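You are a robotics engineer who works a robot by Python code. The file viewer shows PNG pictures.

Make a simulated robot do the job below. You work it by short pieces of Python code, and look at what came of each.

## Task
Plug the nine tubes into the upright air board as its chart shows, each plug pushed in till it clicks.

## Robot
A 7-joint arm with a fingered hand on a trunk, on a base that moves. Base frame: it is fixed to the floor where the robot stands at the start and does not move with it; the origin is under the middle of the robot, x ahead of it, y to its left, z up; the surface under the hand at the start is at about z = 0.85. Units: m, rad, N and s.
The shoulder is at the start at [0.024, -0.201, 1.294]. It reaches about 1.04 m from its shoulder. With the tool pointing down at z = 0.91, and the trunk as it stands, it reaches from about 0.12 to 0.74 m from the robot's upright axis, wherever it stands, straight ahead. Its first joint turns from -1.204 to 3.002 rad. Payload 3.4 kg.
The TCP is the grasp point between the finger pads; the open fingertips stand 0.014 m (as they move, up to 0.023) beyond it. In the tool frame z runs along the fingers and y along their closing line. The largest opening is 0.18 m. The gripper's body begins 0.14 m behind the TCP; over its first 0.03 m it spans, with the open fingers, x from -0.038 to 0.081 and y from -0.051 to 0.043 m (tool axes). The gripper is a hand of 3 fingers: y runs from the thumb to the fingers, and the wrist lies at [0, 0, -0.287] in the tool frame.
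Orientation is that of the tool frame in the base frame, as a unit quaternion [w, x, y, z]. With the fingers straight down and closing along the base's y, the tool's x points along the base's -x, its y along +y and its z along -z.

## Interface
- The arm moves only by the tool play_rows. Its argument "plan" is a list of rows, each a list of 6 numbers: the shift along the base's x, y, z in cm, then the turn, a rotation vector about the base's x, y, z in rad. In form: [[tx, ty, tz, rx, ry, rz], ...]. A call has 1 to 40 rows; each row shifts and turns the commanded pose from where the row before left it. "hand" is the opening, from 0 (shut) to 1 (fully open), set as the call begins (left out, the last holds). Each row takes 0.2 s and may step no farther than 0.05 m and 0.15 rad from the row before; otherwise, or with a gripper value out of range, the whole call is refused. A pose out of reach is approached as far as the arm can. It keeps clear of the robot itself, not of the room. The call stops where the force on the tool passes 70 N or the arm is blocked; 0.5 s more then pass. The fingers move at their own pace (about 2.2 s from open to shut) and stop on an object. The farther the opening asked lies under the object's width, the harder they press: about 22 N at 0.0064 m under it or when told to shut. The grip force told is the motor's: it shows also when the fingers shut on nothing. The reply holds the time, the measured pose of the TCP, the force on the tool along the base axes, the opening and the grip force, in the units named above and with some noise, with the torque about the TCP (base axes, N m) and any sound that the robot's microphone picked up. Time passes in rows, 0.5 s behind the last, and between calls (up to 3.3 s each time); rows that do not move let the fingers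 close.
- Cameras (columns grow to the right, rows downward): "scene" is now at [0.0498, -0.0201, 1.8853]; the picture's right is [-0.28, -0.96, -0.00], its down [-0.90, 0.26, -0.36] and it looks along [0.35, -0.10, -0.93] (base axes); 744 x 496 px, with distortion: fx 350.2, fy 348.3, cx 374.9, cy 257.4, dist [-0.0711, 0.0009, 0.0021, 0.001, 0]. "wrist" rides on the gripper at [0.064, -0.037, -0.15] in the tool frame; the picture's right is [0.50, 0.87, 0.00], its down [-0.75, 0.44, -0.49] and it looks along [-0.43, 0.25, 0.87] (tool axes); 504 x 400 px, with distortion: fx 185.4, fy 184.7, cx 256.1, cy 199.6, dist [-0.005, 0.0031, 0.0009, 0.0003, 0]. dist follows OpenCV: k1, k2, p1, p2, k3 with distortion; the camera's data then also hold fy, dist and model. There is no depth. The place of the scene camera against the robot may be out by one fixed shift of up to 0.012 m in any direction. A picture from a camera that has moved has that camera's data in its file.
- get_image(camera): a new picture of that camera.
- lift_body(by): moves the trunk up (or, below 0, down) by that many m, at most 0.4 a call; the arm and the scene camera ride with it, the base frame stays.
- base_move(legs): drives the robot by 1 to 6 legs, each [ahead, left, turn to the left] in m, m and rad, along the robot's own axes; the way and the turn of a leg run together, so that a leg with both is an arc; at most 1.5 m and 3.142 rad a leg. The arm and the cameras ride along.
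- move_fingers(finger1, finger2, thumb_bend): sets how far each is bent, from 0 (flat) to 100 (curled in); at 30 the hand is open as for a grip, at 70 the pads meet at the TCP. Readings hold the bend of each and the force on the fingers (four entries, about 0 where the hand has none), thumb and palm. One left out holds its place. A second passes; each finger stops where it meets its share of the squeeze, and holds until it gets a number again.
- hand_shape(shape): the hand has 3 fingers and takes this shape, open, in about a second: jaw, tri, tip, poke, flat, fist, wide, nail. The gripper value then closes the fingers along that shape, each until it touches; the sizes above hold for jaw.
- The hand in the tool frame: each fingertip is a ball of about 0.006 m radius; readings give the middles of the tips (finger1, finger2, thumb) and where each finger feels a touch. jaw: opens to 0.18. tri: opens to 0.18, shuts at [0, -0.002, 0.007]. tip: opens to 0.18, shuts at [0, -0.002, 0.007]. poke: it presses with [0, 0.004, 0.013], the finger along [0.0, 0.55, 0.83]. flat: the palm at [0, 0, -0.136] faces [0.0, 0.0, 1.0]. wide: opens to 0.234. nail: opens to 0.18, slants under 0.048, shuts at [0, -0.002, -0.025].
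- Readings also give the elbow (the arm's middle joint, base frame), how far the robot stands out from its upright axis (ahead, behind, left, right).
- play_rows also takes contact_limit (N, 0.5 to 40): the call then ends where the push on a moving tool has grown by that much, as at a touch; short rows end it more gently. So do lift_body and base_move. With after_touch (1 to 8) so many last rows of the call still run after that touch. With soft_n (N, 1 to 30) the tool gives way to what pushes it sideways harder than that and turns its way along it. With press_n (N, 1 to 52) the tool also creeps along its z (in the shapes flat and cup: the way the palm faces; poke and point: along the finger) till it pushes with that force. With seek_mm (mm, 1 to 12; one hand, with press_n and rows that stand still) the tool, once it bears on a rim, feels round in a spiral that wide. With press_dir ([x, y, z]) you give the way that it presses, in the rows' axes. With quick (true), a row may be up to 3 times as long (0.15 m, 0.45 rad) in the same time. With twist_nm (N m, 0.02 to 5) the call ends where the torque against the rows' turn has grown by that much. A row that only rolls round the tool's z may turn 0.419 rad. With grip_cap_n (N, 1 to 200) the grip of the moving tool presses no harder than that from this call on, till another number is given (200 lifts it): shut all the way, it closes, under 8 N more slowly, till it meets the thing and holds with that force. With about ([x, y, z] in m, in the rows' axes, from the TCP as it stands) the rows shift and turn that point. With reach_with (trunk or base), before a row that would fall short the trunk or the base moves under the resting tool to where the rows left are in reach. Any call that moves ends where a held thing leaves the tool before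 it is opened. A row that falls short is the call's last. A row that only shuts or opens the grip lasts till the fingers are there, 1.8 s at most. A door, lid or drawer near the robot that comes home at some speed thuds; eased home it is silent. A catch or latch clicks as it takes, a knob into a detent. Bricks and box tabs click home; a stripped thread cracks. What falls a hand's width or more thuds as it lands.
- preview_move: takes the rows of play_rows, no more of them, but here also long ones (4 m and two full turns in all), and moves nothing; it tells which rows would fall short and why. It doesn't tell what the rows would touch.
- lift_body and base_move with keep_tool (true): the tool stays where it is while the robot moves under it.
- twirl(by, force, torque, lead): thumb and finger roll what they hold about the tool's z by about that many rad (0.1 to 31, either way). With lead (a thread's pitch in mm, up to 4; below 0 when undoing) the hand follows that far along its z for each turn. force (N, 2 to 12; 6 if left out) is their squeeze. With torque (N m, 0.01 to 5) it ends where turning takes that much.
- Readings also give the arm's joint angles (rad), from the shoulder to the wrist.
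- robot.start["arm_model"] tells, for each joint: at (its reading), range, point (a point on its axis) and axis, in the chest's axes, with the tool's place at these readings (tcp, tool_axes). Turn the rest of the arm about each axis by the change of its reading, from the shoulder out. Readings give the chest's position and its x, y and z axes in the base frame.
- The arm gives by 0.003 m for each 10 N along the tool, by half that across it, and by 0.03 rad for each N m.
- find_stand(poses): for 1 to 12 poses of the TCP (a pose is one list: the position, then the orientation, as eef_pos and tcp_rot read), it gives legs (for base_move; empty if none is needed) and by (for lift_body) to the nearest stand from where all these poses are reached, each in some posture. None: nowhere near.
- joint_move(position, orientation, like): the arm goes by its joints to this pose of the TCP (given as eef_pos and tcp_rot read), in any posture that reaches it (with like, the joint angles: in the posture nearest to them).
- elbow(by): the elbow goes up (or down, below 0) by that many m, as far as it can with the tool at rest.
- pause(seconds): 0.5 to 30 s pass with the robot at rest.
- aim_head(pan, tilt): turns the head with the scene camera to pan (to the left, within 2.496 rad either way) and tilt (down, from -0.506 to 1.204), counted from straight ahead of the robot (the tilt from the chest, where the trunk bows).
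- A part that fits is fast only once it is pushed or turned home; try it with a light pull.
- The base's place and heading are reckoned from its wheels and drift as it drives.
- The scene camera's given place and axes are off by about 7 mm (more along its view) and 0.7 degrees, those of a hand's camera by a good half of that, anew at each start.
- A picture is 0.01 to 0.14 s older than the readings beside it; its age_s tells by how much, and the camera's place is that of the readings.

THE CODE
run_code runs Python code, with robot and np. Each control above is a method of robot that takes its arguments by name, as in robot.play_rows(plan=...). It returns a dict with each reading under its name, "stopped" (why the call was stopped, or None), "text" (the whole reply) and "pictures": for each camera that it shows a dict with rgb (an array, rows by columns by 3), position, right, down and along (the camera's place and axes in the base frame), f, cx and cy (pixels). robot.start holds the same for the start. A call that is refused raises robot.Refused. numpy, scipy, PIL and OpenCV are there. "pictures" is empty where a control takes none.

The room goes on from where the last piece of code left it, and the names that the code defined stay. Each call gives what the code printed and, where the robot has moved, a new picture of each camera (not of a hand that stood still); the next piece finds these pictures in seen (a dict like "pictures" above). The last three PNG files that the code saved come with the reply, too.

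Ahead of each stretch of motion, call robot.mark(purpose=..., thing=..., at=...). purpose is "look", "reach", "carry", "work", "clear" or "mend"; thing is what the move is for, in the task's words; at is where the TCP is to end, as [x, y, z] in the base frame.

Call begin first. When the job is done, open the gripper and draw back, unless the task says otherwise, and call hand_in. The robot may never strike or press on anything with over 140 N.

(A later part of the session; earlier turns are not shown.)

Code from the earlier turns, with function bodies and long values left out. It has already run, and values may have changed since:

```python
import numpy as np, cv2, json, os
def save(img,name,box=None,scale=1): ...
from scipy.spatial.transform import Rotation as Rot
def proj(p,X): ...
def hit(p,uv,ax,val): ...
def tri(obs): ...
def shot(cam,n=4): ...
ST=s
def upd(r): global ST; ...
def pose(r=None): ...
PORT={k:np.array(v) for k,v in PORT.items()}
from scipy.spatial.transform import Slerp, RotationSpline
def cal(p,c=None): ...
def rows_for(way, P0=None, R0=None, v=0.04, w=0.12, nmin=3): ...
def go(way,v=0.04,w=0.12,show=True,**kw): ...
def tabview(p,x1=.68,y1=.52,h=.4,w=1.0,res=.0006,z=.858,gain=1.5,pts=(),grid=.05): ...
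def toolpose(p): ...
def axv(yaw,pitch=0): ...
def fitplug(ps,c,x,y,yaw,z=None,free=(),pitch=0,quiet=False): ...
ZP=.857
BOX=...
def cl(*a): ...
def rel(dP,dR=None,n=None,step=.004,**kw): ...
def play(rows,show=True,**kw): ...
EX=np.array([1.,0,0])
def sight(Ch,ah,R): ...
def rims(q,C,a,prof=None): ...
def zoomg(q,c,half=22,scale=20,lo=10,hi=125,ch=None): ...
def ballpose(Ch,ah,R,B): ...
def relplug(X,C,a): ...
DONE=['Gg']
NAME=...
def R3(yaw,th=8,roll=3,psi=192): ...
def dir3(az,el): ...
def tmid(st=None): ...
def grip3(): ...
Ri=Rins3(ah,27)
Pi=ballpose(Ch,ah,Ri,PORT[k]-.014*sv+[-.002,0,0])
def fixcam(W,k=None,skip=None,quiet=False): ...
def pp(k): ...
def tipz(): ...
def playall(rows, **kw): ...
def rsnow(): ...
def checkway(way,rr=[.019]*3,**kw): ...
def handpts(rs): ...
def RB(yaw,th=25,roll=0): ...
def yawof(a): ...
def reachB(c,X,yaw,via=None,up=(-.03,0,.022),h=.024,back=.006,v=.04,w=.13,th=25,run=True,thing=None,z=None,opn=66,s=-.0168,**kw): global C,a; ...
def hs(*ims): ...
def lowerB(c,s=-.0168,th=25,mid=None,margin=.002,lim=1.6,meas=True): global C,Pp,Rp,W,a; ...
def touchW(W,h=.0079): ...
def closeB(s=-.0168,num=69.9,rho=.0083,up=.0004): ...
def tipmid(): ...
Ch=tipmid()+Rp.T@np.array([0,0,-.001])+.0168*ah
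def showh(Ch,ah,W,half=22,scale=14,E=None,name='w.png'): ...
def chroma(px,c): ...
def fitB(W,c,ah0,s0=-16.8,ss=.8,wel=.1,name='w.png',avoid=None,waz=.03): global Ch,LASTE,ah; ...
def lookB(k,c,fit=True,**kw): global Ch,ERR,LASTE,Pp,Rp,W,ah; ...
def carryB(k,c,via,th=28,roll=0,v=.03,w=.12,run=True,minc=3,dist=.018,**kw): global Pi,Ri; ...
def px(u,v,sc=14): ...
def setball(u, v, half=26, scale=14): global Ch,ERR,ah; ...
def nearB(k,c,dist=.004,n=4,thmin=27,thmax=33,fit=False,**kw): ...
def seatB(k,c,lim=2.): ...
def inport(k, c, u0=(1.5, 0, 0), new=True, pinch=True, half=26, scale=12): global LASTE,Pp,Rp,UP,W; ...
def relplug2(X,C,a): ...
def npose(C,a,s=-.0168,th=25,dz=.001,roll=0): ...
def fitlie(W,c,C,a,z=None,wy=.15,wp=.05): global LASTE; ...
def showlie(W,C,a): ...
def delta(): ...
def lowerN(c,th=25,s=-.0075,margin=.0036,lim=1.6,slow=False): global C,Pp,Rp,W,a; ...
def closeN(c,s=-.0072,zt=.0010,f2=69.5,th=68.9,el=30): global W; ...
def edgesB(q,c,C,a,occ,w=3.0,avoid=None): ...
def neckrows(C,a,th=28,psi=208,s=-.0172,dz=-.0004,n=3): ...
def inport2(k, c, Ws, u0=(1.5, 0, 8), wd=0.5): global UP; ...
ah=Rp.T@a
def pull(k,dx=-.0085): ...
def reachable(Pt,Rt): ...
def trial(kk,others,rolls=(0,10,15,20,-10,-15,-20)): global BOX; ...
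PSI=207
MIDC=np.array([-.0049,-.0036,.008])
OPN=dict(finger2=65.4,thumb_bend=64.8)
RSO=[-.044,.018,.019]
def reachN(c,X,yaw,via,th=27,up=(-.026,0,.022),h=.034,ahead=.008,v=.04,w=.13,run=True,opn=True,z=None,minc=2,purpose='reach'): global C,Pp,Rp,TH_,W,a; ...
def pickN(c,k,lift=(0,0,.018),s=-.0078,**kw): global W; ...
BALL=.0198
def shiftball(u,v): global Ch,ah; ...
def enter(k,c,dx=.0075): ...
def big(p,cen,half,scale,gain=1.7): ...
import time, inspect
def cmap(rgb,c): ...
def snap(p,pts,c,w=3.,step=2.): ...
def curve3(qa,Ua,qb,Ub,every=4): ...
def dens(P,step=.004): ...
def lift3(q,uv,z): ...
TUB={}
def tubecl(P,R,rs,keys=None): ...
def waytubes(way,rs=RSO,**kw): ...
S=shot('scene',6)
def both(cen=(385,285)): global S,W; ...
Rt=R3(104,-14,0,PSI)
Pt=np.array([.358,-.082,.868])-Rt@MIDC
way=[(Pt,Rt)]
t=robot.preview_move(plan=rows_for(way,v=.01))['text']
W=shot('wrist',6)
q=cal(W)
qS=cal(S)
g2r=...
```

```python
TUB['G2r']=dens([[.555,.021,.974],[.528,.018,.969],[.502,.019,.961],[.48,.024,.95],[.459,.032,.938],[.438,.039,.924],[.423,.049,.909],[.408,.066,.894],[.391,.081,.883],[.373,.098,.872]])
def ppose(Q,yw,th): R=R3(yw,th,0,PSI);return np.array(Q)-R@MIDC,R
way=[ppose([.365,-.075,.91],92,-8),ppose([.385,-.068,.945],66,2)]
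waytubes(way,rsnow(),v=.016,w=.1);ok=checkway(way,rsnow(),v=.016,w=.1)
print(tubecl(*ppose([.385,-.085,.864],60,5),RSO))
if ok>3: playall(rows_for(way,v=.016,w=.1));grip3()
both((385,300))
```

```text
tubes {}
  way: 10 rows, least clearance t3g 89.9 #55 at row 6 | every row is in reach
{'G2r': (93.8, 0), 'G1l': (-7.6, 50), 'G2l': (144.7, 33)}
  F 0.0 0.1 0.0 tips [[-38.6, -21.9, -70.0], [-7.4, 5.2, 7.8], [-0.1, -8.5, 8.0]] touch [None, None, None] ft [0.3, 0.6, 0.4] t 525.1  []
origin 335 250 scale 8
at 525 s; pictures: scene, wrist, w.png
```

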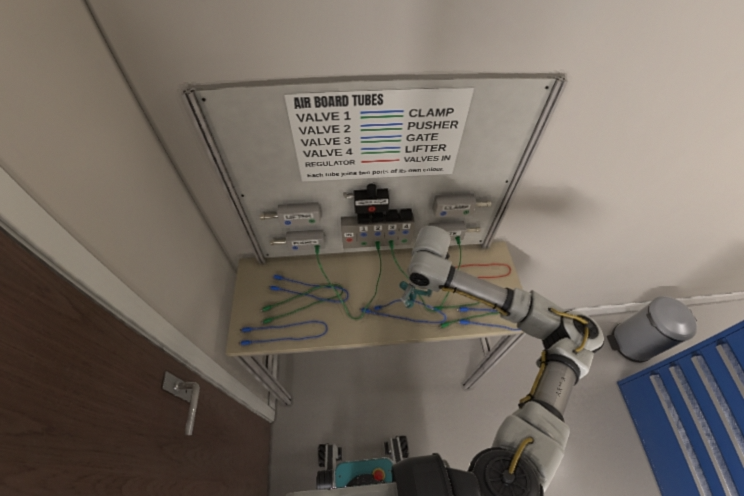

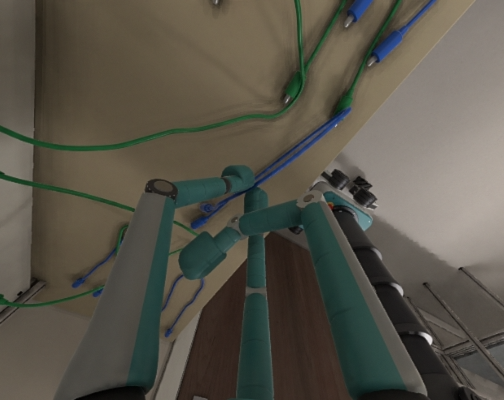

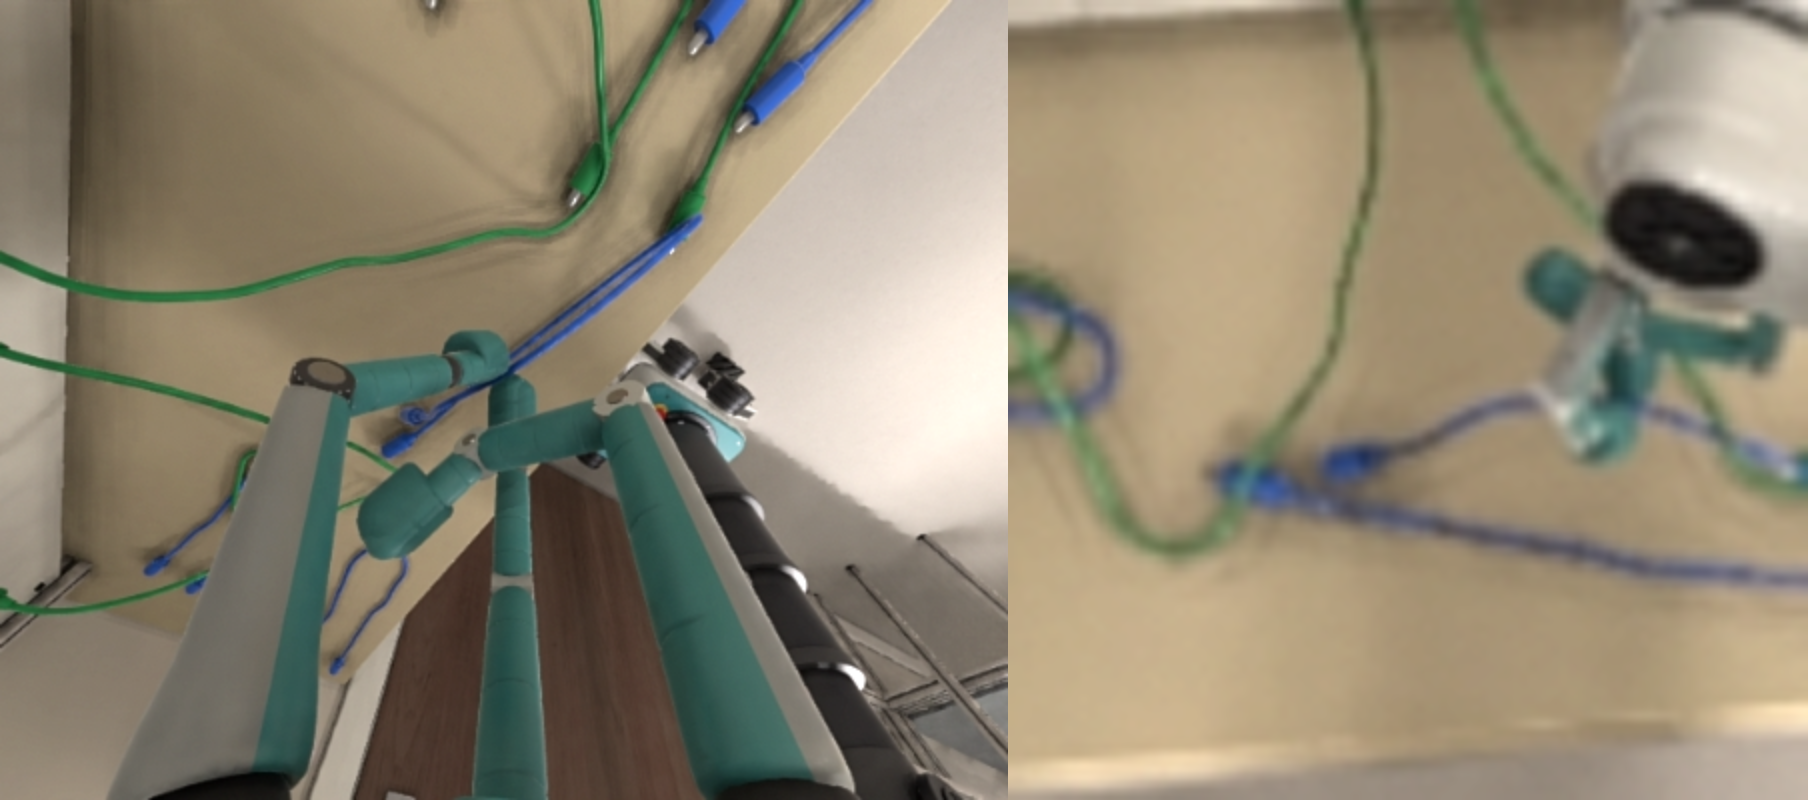

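```python
way=[ppose([.402,-.074,.948],58,2),ppose([.402,-.082,.925],58,2),ppose([.395,-.085,.90],58,2)]
waytubes(way,rsnow(),v=.012,w=.1)
playall(rows_for(way,v=.012,w=.1));grip3()
both((385,300));q=cal(W)
```

```text
tubes {'G1l': (10.3, 43, 7)}
  F 0.0 0.0 0.1 tips [[-38.6, -21.9, -70.0], [-7.4, 5.2, 7.8], [-0.1, -8.5, 8.0]] touch [None, None, None] ft [-0.3, -1.3, -0.2] t 527.4  []
origin 335 250 scale 8
at 527 s; pictures: scene, wrist, w.png
```

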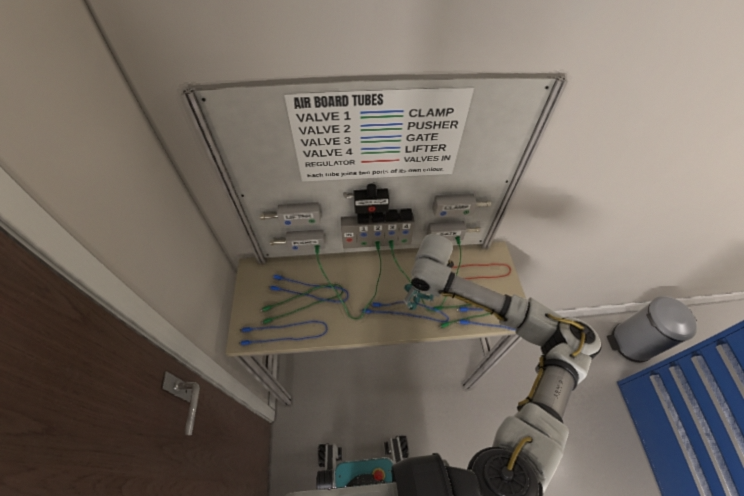

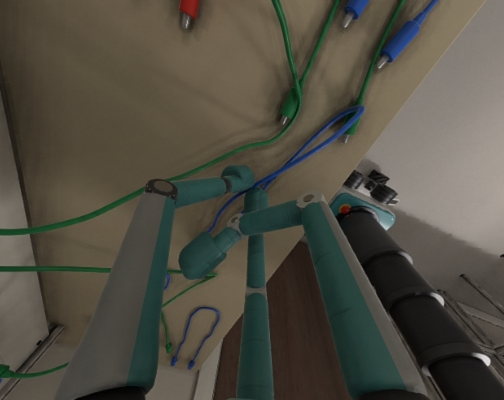

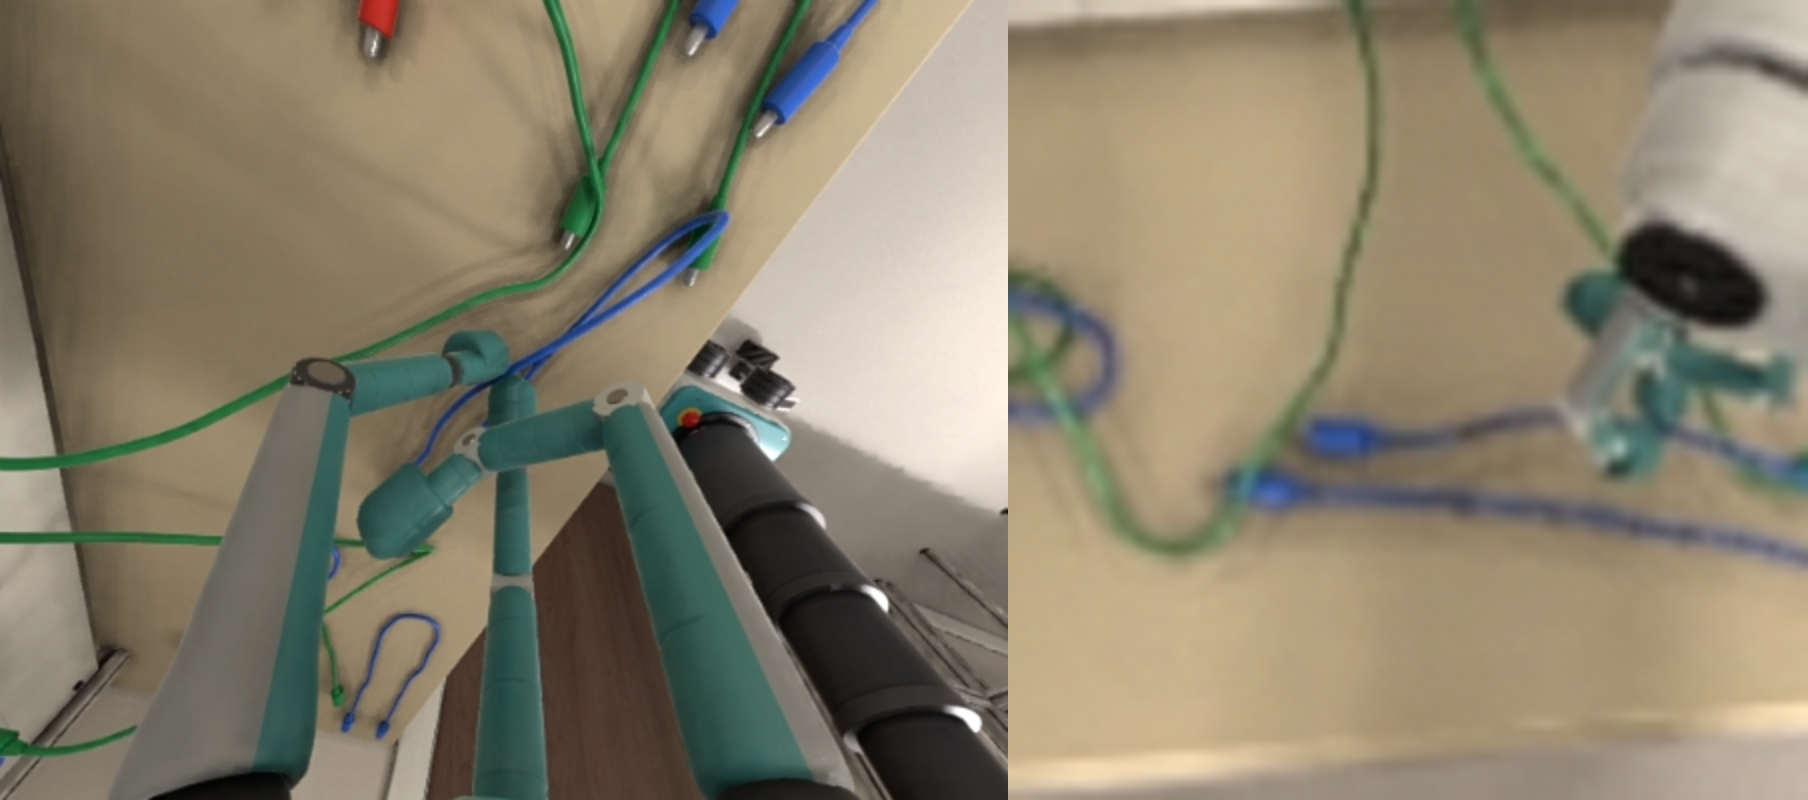

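```python
way=[ppose([.396,-.102,.902],62,0)]
waytubes(way,rsnow(),v=.01,w=.1)
playall(rows_for(way,v=.01,w=.1))
upd(robot.move_fingers(**OPN));grip3()
both((395,305))
save(tabview(cal(S),x1=.56,y1=.2,h=.29,w=.52,res=.0004,gain=1.6,grid=.02),'t.png')
```

```text
tubes {'G1l': (3.9, 42, 2)}
  F 0.1 0.0 0.0 tips [[-38.6, -21.9, -70.0], [-15.0, 8.3, 7.3], [-0.4, -20.5, 7.2]] touch [None, None, None] ft [-0.11, 0.22, -0.38] t 529.5  []
origin 345 255 scale 8
at 530 s; pictures: scene, wrist, w.png, t.png
```

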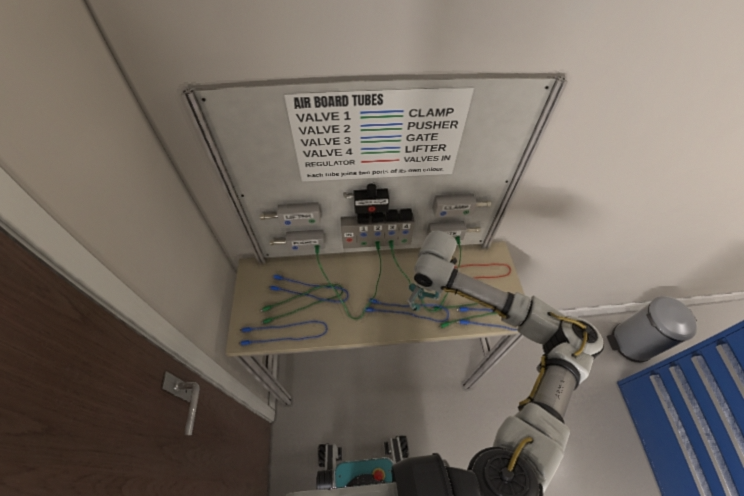

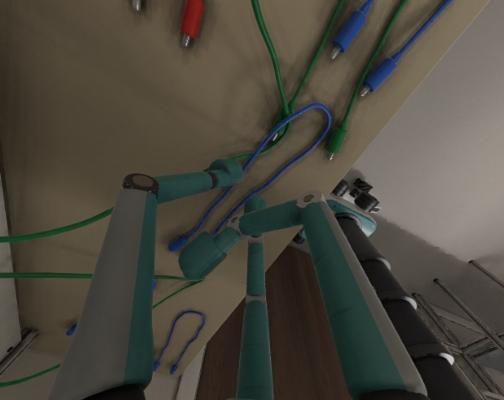

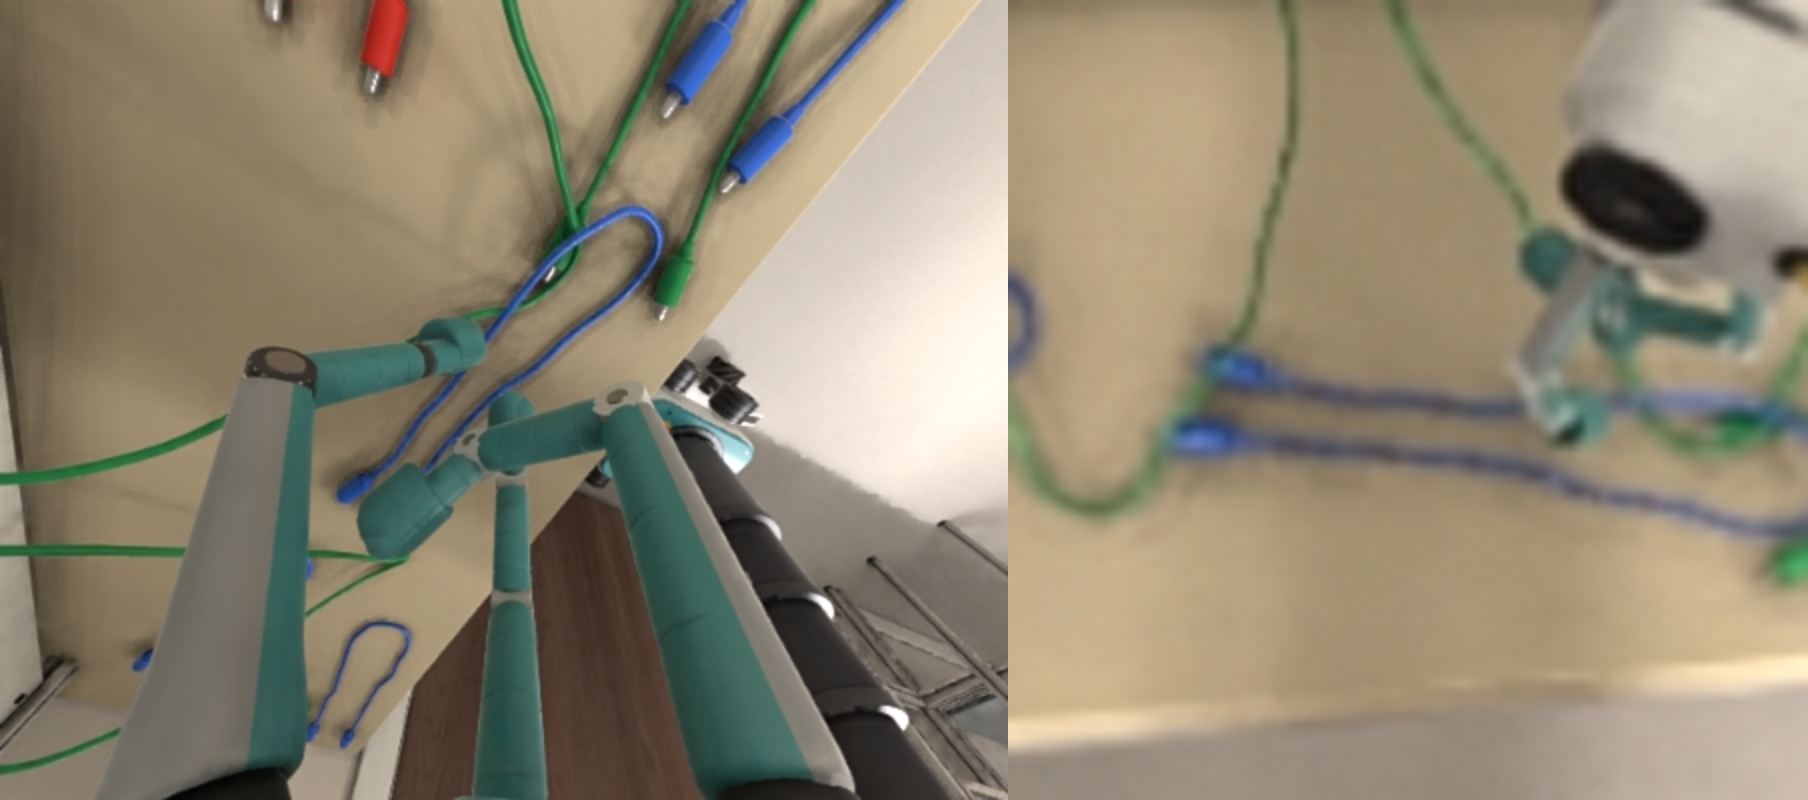

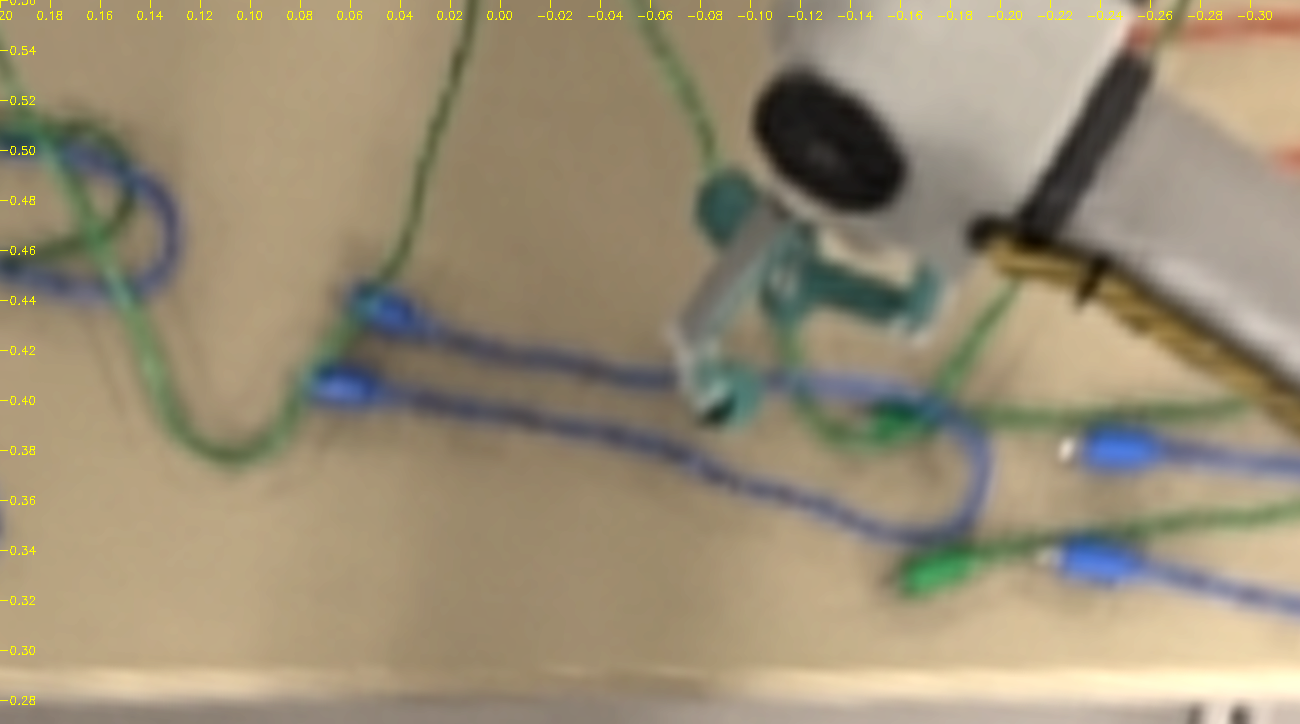

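```python
W=shot('wrist',6);Pp,Rp=toolpose(W);C,a=fitplug([W,S],'b',.437,.047,70);print(C,yawof(a))
for th in (20,27,33,38):
    for (ah_,h) in ((-.007,0),(.008,.034),(-.007,.03),(-.02,.03)):
        P_,R_=npose(C,a,s=ah_,th=th,dz=h+.001);print(th,ah_,h,cl(P_,R_,RSO),tubecl(P_,R_,RSO,('G2r','G1l')))
print(sight(MIDC,dir3(PSI,27)*0,R3(0,27,0,PSI)))
```

```text
plug {'x': 437.3, 'y': 46.4, 'yaw': 66.8} rms 0.097 496
[0.4373 0.0464 0.857 ] 66.77540009049561
20 -0.007 0 t2g 31.8 #55 {'G2r': (-10.2, 4), 'G1l': (38.3, 58)}
20 0.008 0.034 t2g 19.9 #55 {'G2r': (-3.3, 53), 'G1l': (50.5, 55)}
20 -0.007 0.03 t2g 25.8 #55 {'G2r': (-6.1, 52), 'G1l': (40.4, 55)}
20 -0.02 0.03 t2g 32.5 #55 {'G2r': (6.3, 52), 'G1l': (32.8, 55)}
27 -0.007 0 t2g 36.6 #55 {'G2r': (-4.8, 3), 'G1l': (31.6, 58)}
27 0.008 0.034 t2g 23.8 #55 {'G2r': (-9.5, 52), 'G1l': (43.9, 55)}
27 -0.007 0.03 t2g 30.6 #55 {'G2r': (-3.5, 23), 'G1l': (34.4, 55)}
27 -0.02 0.03 t3g 35.4 #55 {'G2r': (8.3, 23), 'G1l': (27.5, 55)}
33 -0.007 0 t3g 40.9 #55 {'G2r': (1.7, 3), 'G1l': (26.6, 58)}
33 0.008 0.034 t2g 27.1 #55 {'G2r': (-8.7, 52), 'G1l': (38.5, 57)}
33 -0.007 0.03 t3g 34.5 #55 {'G2r': (-2.5, 23), 'G1l': (29.6, 55)}
33 -0.02 0.03 t3g 37.9 #55 {'G2r': (9.5, 23), 'G1l': (23.4, 55)}
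38 -0.007 0 t3g 43.2 #55 {'G2r': (7.3, 3), 'G1l': (23.4, 58)}
38 0.008 0.034 t2g 30.5 #55 {'G2r': (-4.3, 52), 'G1l': (34.2, 57)}
38 -0.007 0.03 t3g 35.8 #55 {'G2r': (-1.5, 23), 'G1l': (25.9, 55)}
38 -0.02 0.03 t3g 40.5 #55 {'G2r': (10.5, 23), 'G1l': (20.3, 55)}
[ 0.6466  0.3303 -0.6877]
at 530 s; pictures: none, as the robot has not moved
```

```python
def reach2(c,X,yaw,via,th=27,up=(-.026,0,.022),hov=(-.02,-.012,.03),pre=(-.012,0,.022),v=.04,w=.13,run=True,opn=True,z=None,minc=2,purpose='reach',roll=0):
    global C,a,W,Pp,Rp,TH_
    C=np.array([X[0],X[1],ZP]);a=axv(yaw);TH_=th;l=np.cross([0,0,1],a);M=np.array([a,l,[0,0,1]])
    Pt,Rt=npose(C+hov[1]*l,a,s=hov[0],th=th,dz=hov[2]);P,R=pose();sl=Slerp([0,1],Rot.from_matrix([R,Rt]))
    way=([(P+up,sl(.02).as_matrix())] if up is not None else [])+[(np.array(p_),sl(t_).as_matrix()) for p_,t_ in via]+([(Pt+np.array(pre)@M,sl(.99).as_matrix())] if pre is not None else [])+[(Pt,Rt)]
    B0=dict(BOX)
    if up is not None and opn:
        for b in ('t','p'): BOX.pop(b+DONE[-1],None)
    ok=checkway(way,RSO,v=v,w=w);BOX.update(B0);waytubes(way,v=v,w=w)
    pk=npose(C,a,s=-.007,th=th);print('  at hover',cl(Pt,Rt,RSO),'at pick',cl(*pk,RSO),{k_:v_ for k_,v_ in tubecl(*pk,RSO).items() if v_[0]<25})
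    if not run or ok<minc: print('NOT RUN');return
    if opn:
        robot.mark(purpose='clear',thing='plug in port '+NAME[DONE[-1]],at=(P+(up if up is not None else 0)).round(3).tolist())
        upd(robot.move_fingers(**OPN));grip3()
    robot.mark(purpose=purpose,thing={'g':'green','b':'blue','r':'red'}[c]+' tube plug',at=pk[0].round(3).tolist())
    go(way,v=v,w=w,show=False);grip3();print(ST['joint angles'])
    W=shot('wrist',6);Pp,Rp=toolpose(W)
    C,a=fitplug([W],c,C[0],C[1],yaw,z=z,quiet=True);C,a=fitlie(W,c,C,a,z=z,wy=.03);showlie(W,C,a)
def lowerN(c,th=25,s=-.0075,margin=.0036,lim=1.6,slow=False):
    global W,C,a,Pp,Rp
    Pt,Rt=npose(C,a,s=s,th=th,dz=margin)
    dP=Pt-Pp;dR=Rot.from_matrix(Rt@Rp.T).as_rotvec();l=np.cross([0,0,1],a);M=np.array([a,l,[0,0,1]]);e=M@dP
    print('  move',(dP*1e3).round(1),np.rad2deg(dR).round(1),cl(Pt,Rt,RSO))
    wts=[([.2,.5,.1],.4),([.35,.4,.27],.45),([.3,.1,.38],.15),([.15,0,.25],0)] if e[0]>0 else [([.4,.4,.1],.4),([.45,.45,.25],.45),([.15,.15,.4],.15),([0,0,.25],0)]
    rows=sum([rel((e*wv)@M,dR*wr,n=1) for wv,wr in wts],[])
    if slow: play(rows+rel([0,0,-.0096],n=12),contact_limit=lim,show=False,grip_cap_n=40)
    else:
        play(rows,show=False,grip_cap_n=40);play(rel([0,0,-.0096],n=12),contact_limit=lim,show=False)
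    grip3();tipz()
    W=touchW(shot('wrist',6),.0076);Pp,Rp=toolpose(W);C,a=fitlie(W,c,C,a);f=np.array(ST['fingertips'])
    print('  tips rel plug',relplug(Pp+f[1:]@Rp.T,C,a).tolist(),'closed mid',relplug(Pp+Rp@MIDC,C,a).tolist());showlie(W,C,a)
k='Gb';c='b';P=pose()[0]
reach2(c,C[:2],yawof(a),[(P+[.002,.02,.018],.2)],th=32,up=None,opn=False,pre=(-.015,0,.018),v=.025,purpose='mend')
```

```text
way: 8 rows, least clearance t3g 26.4 #55 at row 7 | every row is in reach
  tubes {'G2r': (8.0, 25, 7), 'G1l': (5.8, 42, 0)}
  at hover t3g 26.4 #55 at pick t3g 40.6 #55 {'G2r': (0.5, 3)}
  F 0.0 0.0 0.0 tips [[-38.6, -21.9, -70.0], [-15.0, 8.3, 7.3], [-0.4, -20.5, 7.2]] touch [None, None, None] ft [0.7, 0.6, -0.5] t 531.6  []
[0.944, 0.885, -1.173, 1.944, 1.269, -1.058, -2.262]
lying [437.9  45.8  66.7] n 76 rms 0.19
at 532 s; pictures: scene, wrist, w.png
```

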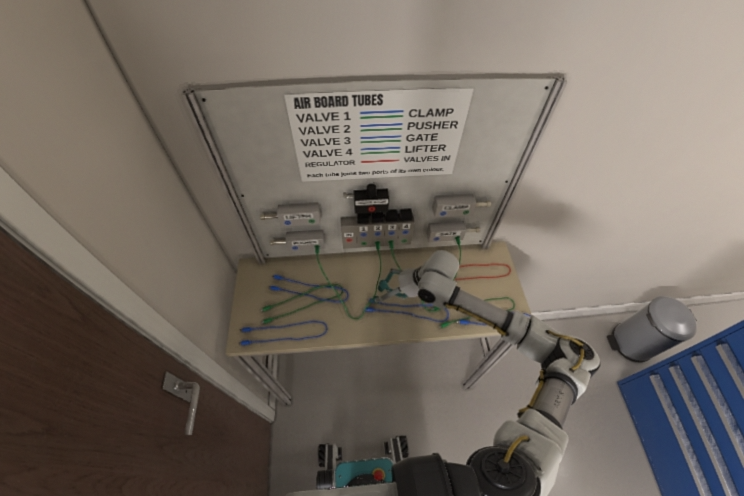

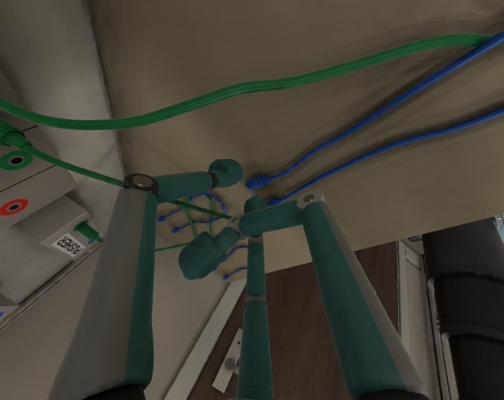

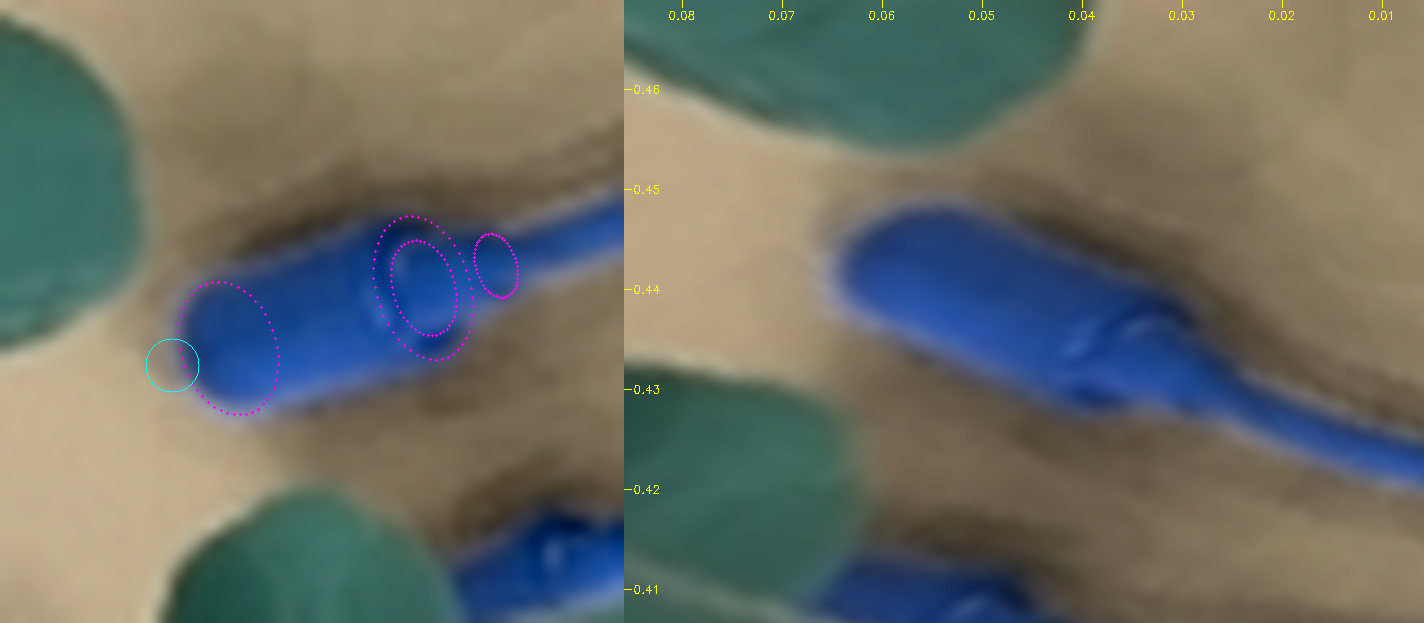

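```python
robot.mark(purpose='reach',thing='blue tube plug',at=npose(C,a,s=-.007,th=TH_)[0].round(3).tolist())
pickN(c,k,lift=(-.003,-.008,.018))
```

```text
move [ -6.7  15.5 -28.1] [ 0.2  0.3 -0.1] t3g 39.0 #55
  F 0.0 2.3 0.0 tips [[-38.6, -21.9, -70.0], [-14.9, 9.3, 8.1], [0.1, -21.8, 8.6]] touch [None, [-13.0, 11.6, 14.8], None] ft [-0.3, 0.7, 1.6] t 535.1 stopped in row 9: the force on the tool changed by as much as was asked; the commanded pose now lies on the row's line, as far along as the tool got []
  tip heights (eef) [91.8  6.9  6.9]
  touch z corr 1.9
lying [437.2  45.8  66.5] n 68 rms 0.35
  tips rel plug [[-4.3, 14.2, 0.9], [-3.3, -20.3, 1.0]] closed mid [-6.9, -1.8, -0.6]
  shift [-2.  -0.1  2. ]
  F 0.1 9.3 7.8 tips [[-38.6, -21.9, -70.0], [-9.5, 7.0, 9.5], [0.0, -11.0, 9.0]] touch [None, [-6.9, 4.7, 11.1], [-2.0, -8.3, 8.1]] ft [-0.32, 0.11, 2.07] t 537.2  []
  tip heights (eef) [95.5  7.4  7.7]
[100.0, 67.0, 68.0]
inhand az 210.2 el 33.2 pinch at [-6.4  1.1  0.4] ball [-22.7 -13.6  24.3] n 32 rms 0.15
  contact offset: forward -0.1 down 0.5 | tips apart 20.4 touches apart 14.2
  F 0.0 7.3 7.5 tips [[-38.6, -21.9, -70.0], [-8.1, 7.1, 8.4], [-0.4, -11.7, 6.9]] touch [None, [-6.2, 3.8, 8.9], [-1.3, -7.4, 8.3]] ft [-1.1, 1.0, -0.2] t 538.2  []
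inhand az 208.5 el 33.9 pinch at [-5.9  1.1  0.5] ball [-21.7 -12.8  23.3] n 37 rms 0.27
  contact offset: forward -0.0 down 1.2 | tips apart 20.4 touches apart 12.2
at 538 s; pictures: scene, wrist, w.png
```

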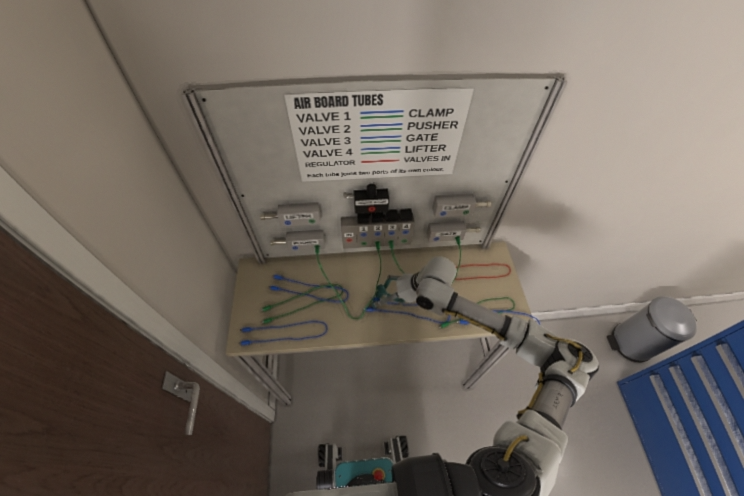

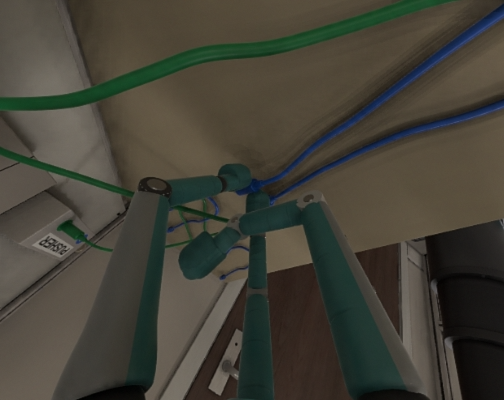

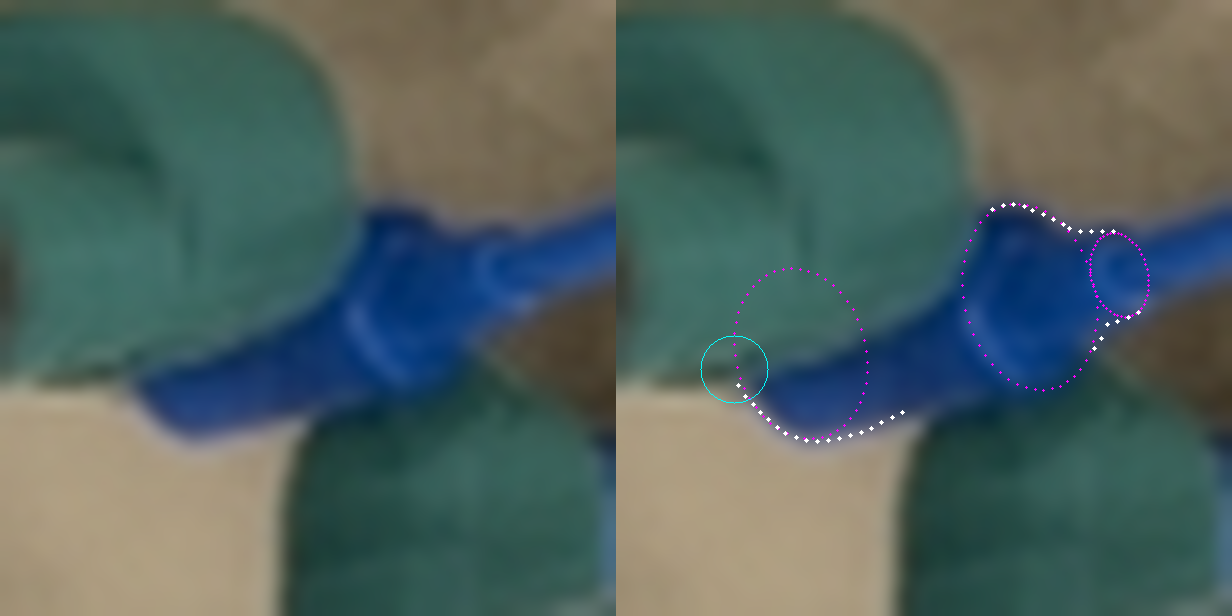

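```python
TUB['G1r']=dens([(.556,-.249,.975),(.52,-.245,.968),(.48,-.23,.945),(.445,-.21,.91),(.41,-.185,.88),(.385,-.155,.866)])
TUB['G1l']=dens(np.array([[557,-23,974],[533,-26,973],[513,-33,967],[492,-45,955],[472,-65,936],[451,-80,915],[410,-108,878],[385,-135,860]])/1e3)
def carryB(k,c,via,th=28,roll=0,v=.03,w=.12,run=True,minc=3,dist=.018,**kw):
    global Ri,Pi
    Ri=R3(0,th,roll,yawof(ah)%360);sv=sight(Ch,ah,Ri)
    Pi=ballpose(Ch,ah,Ri,PORT[k]-dist*sv+[-.004,-.002,-.002])
    P,R=pose();sl=Slerp([0,1],Rot.from_matrix([R,Ri]))
    way=[(np.array(p_,float),sl(t_).as_matrix()) for p_,t_ in via]+[(Pi+[-.022,0,.002],sl(.95).as_matrix()),(Pi,Ri)]
    ok=checkway(way,rsnow(),v=v,w=w);waytubes(way,rsnow(),v=v,w=w)
    print('at hole',cl(ballpose(Ch,ah,Ri,PORT[k]),Ri,rsnow()),'home',cl(ballpose(Ch,ah,Ri,PORT[k]+[.01,0,0]),Ri,rsnow()),'sight',sv.round(2))
    if not run or ok<minc: print('NOT RUN');return
    robot.mark(purpose='carry',thing='plug to port '+NAME[k],at=Pi.round(3).tolist())
    playall(rows_for(way,v=v,w=w));grip3();print(ST['joint angles'])
    if tmid() is not None: lookB(k,c,**kw)
carryB(k,c,[((.418,0.,.925),.12),((.425,-.05,.985),.4),((.475,-.135,1.005),.78)],th=32,s0=-6.2,ss=.4,wel=.08,dist=.014)
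```

```text
way: 13 rows, least clearance G 32.4 #42 at row 12 | every row is in reach
  tubes {'G2r': (13.3, 24, 0)}
at hole G 17.9 #42 home G 7.9 #42 sight [ 0.75  0.3  -0.58]
  F 0.1 7.2 7.5 tips [[-38.6, -21.9, -70.0], [-8.1, 7.1, 8.4], [-0.4, -11.7, 6.9]] touch [None, [-6.0, 3.9, 8.4], [-0.4, -7.2, 7.9]] ft [-0.8, 0.9, -0.1] t 541.2  []
[0.995, 0.951, -1.042, 1.892, 0.855, -1.328, -1.216]
portfit n 34 r 9.32 rms 0.33
fixcam ['2b', '3b', '4g', 'Gb'] [ 1.32  1.72  0.24  0.04 -0.07 -0.06] res px 0.08
inhand az 204.7 el 36.7 pinch at [-6.2  1.3  0.4] ball [-21.4 -11.4  24. ] n 21 rms 0.35
ball-port [-14.7  -3.8   4.7] plug yaw 3.3 pitch -5.2
at 541 s; pictures: scene, wrist, w.png
```

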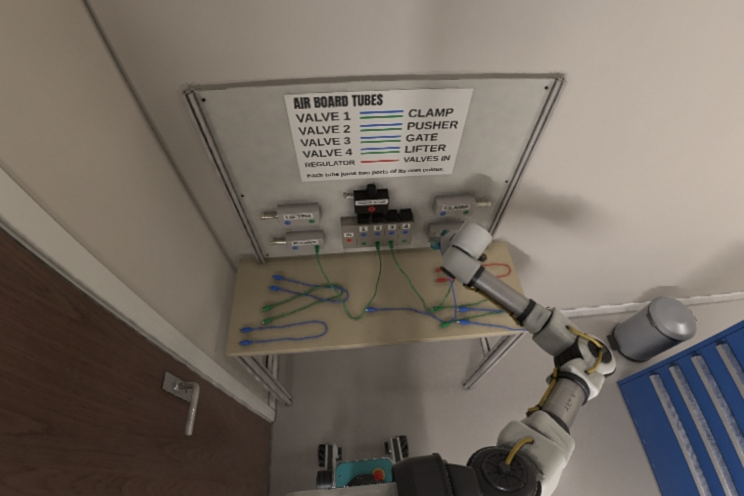

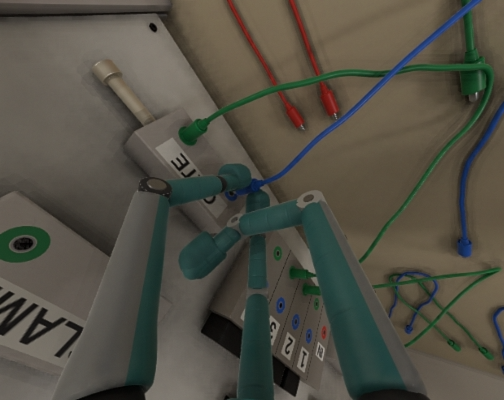

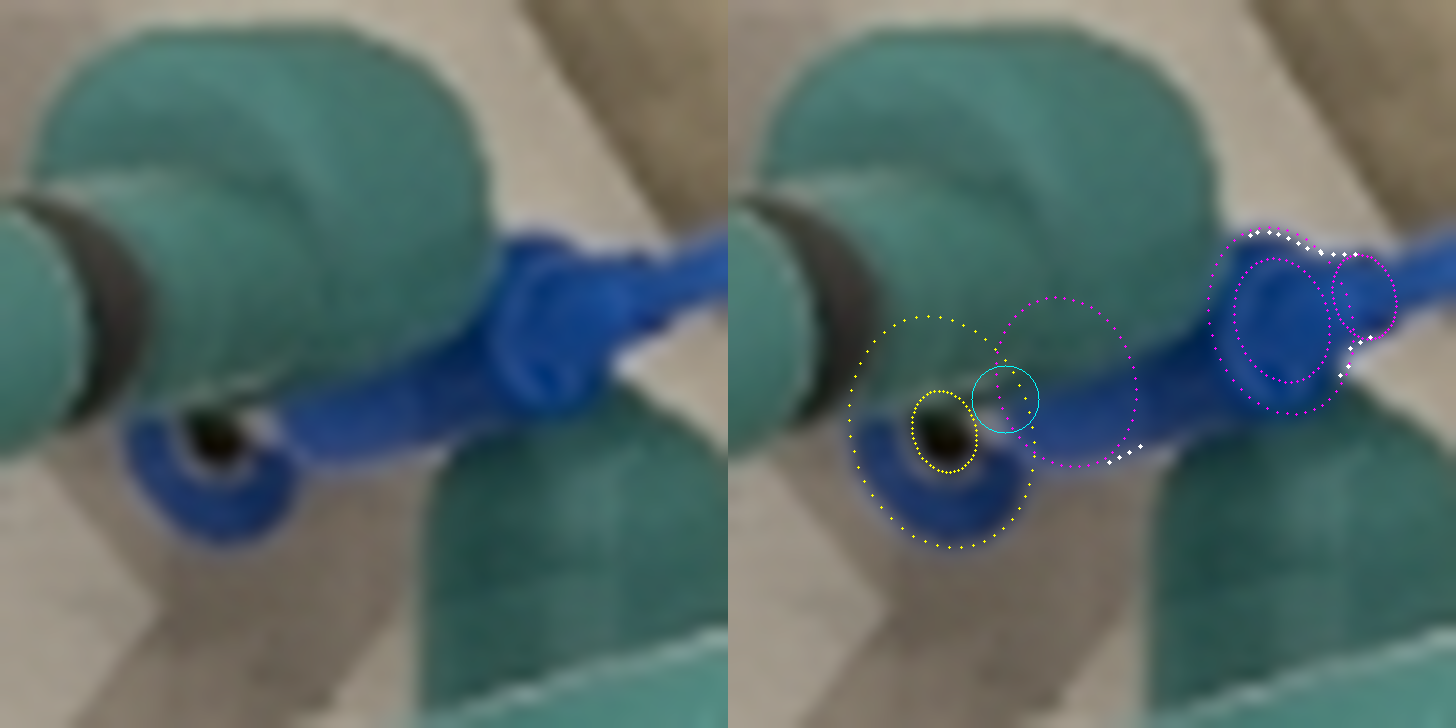

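```python
print(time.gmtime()[3:5],ST['t'])
W=fixcam(shot('wrist',16),k);Pp,Rp=toolpose(W);q=cal(W)
im,f=zoomg(q,proj(q,Pp+Rp@(Ch+.008*ah)),20,22,10,110);im2=im.copy()
for rg in rims(q,Pp+Rp@Ch,Rp@ah,[(12.,6.2),(-11.3,6.2),(-11.3,4.1),(-20,2.7)]):
    for pt in f(rg): cv2.circle(im2,(int(round(pt[0])),int(round(pt[1]))),1,(255,0,255),-1)
b=f(proj(q,Pp+Rp@(Ch+BALL*ah)));cv2.circle(im2,(int(b[0]),int(b[1])),53,(0,255,255),1)
for rg in rims(q,PORT[k],EX,[(0,3.3),(0,4.7),(0,9.4)]):
    for pt in f(rg): cv2.circle(im2,(int(round(pt[0])),int(round(pt[1]))),1,(255,255,0),-1)
save(hs(im,im2),'w.png');pp(k)
```

```text
(13, 15) 541.2
portfit n 34 r 9.33 rms 0.31
fixcam ['2b', '3b', '4g', 'Gb'] [ 1.37  1.74  0.23  0.04 -0.07 -0.06] res px 0.07
  port - pinch [40.5  4.  -7.4] tilt 31.5
at 541 s; pictures: w.png
```

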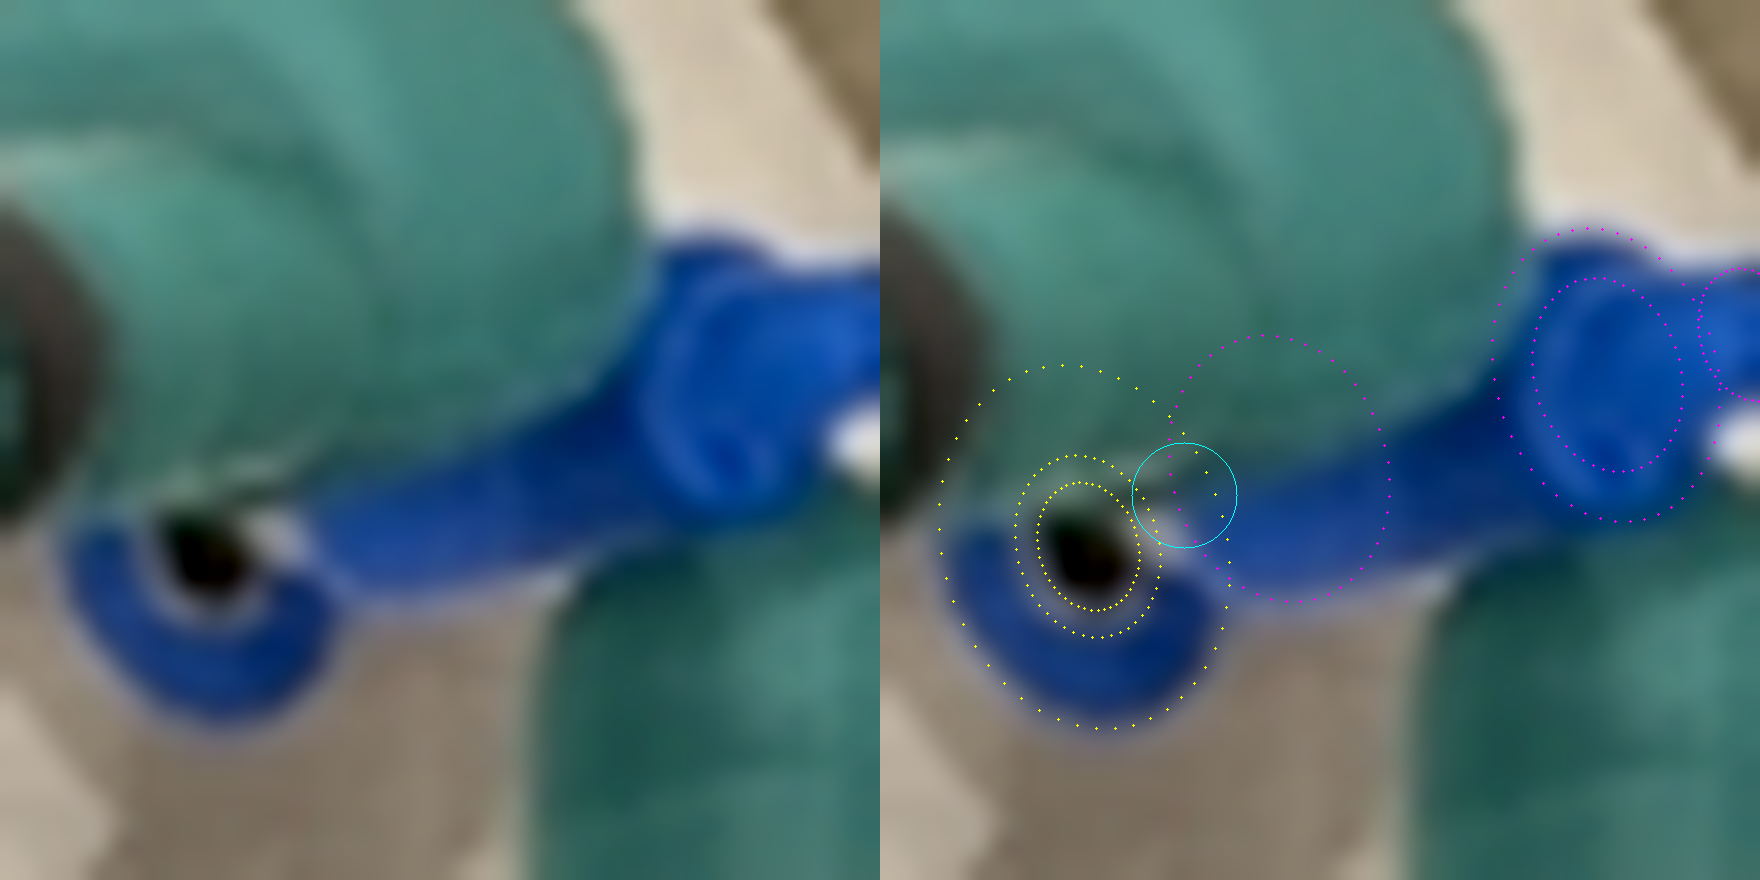

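```python
nearB(k,c,thmin=31,thmax=34.5,n=3);pp(k)
```

```text
move [ 9.5  4.6 -4.3] tilt 34.5 clear 5 mm in G 13.8 #21
  F 0.0 7.3 7.5 tips [[-38.6, -21.9, -70.0], [-8.1, 7.1, 8.4], [-0.4, -11.7, 6.9]] touch [None, [-5.5, 4.5, 9.1], [-1.3, -7.4, 8.0]] ft [0.4, 0.0, 0.5] t 542.5  []
portfit n 28 r 9.32 rms 0.38
fixcam ['2b', '3b', '4g', 'Gb'] [ 0.76  2.84  0.4   0.08 -0.04  0.02] res px 0.08
ball-port [-5.2 -0.6  2.4] plug yaw -0.0 pitch -1.9
  port - pinch [30.8 -1.  -3.3] tilt 34.8
at 542 s; pictures: scene, wrist, w.png
```

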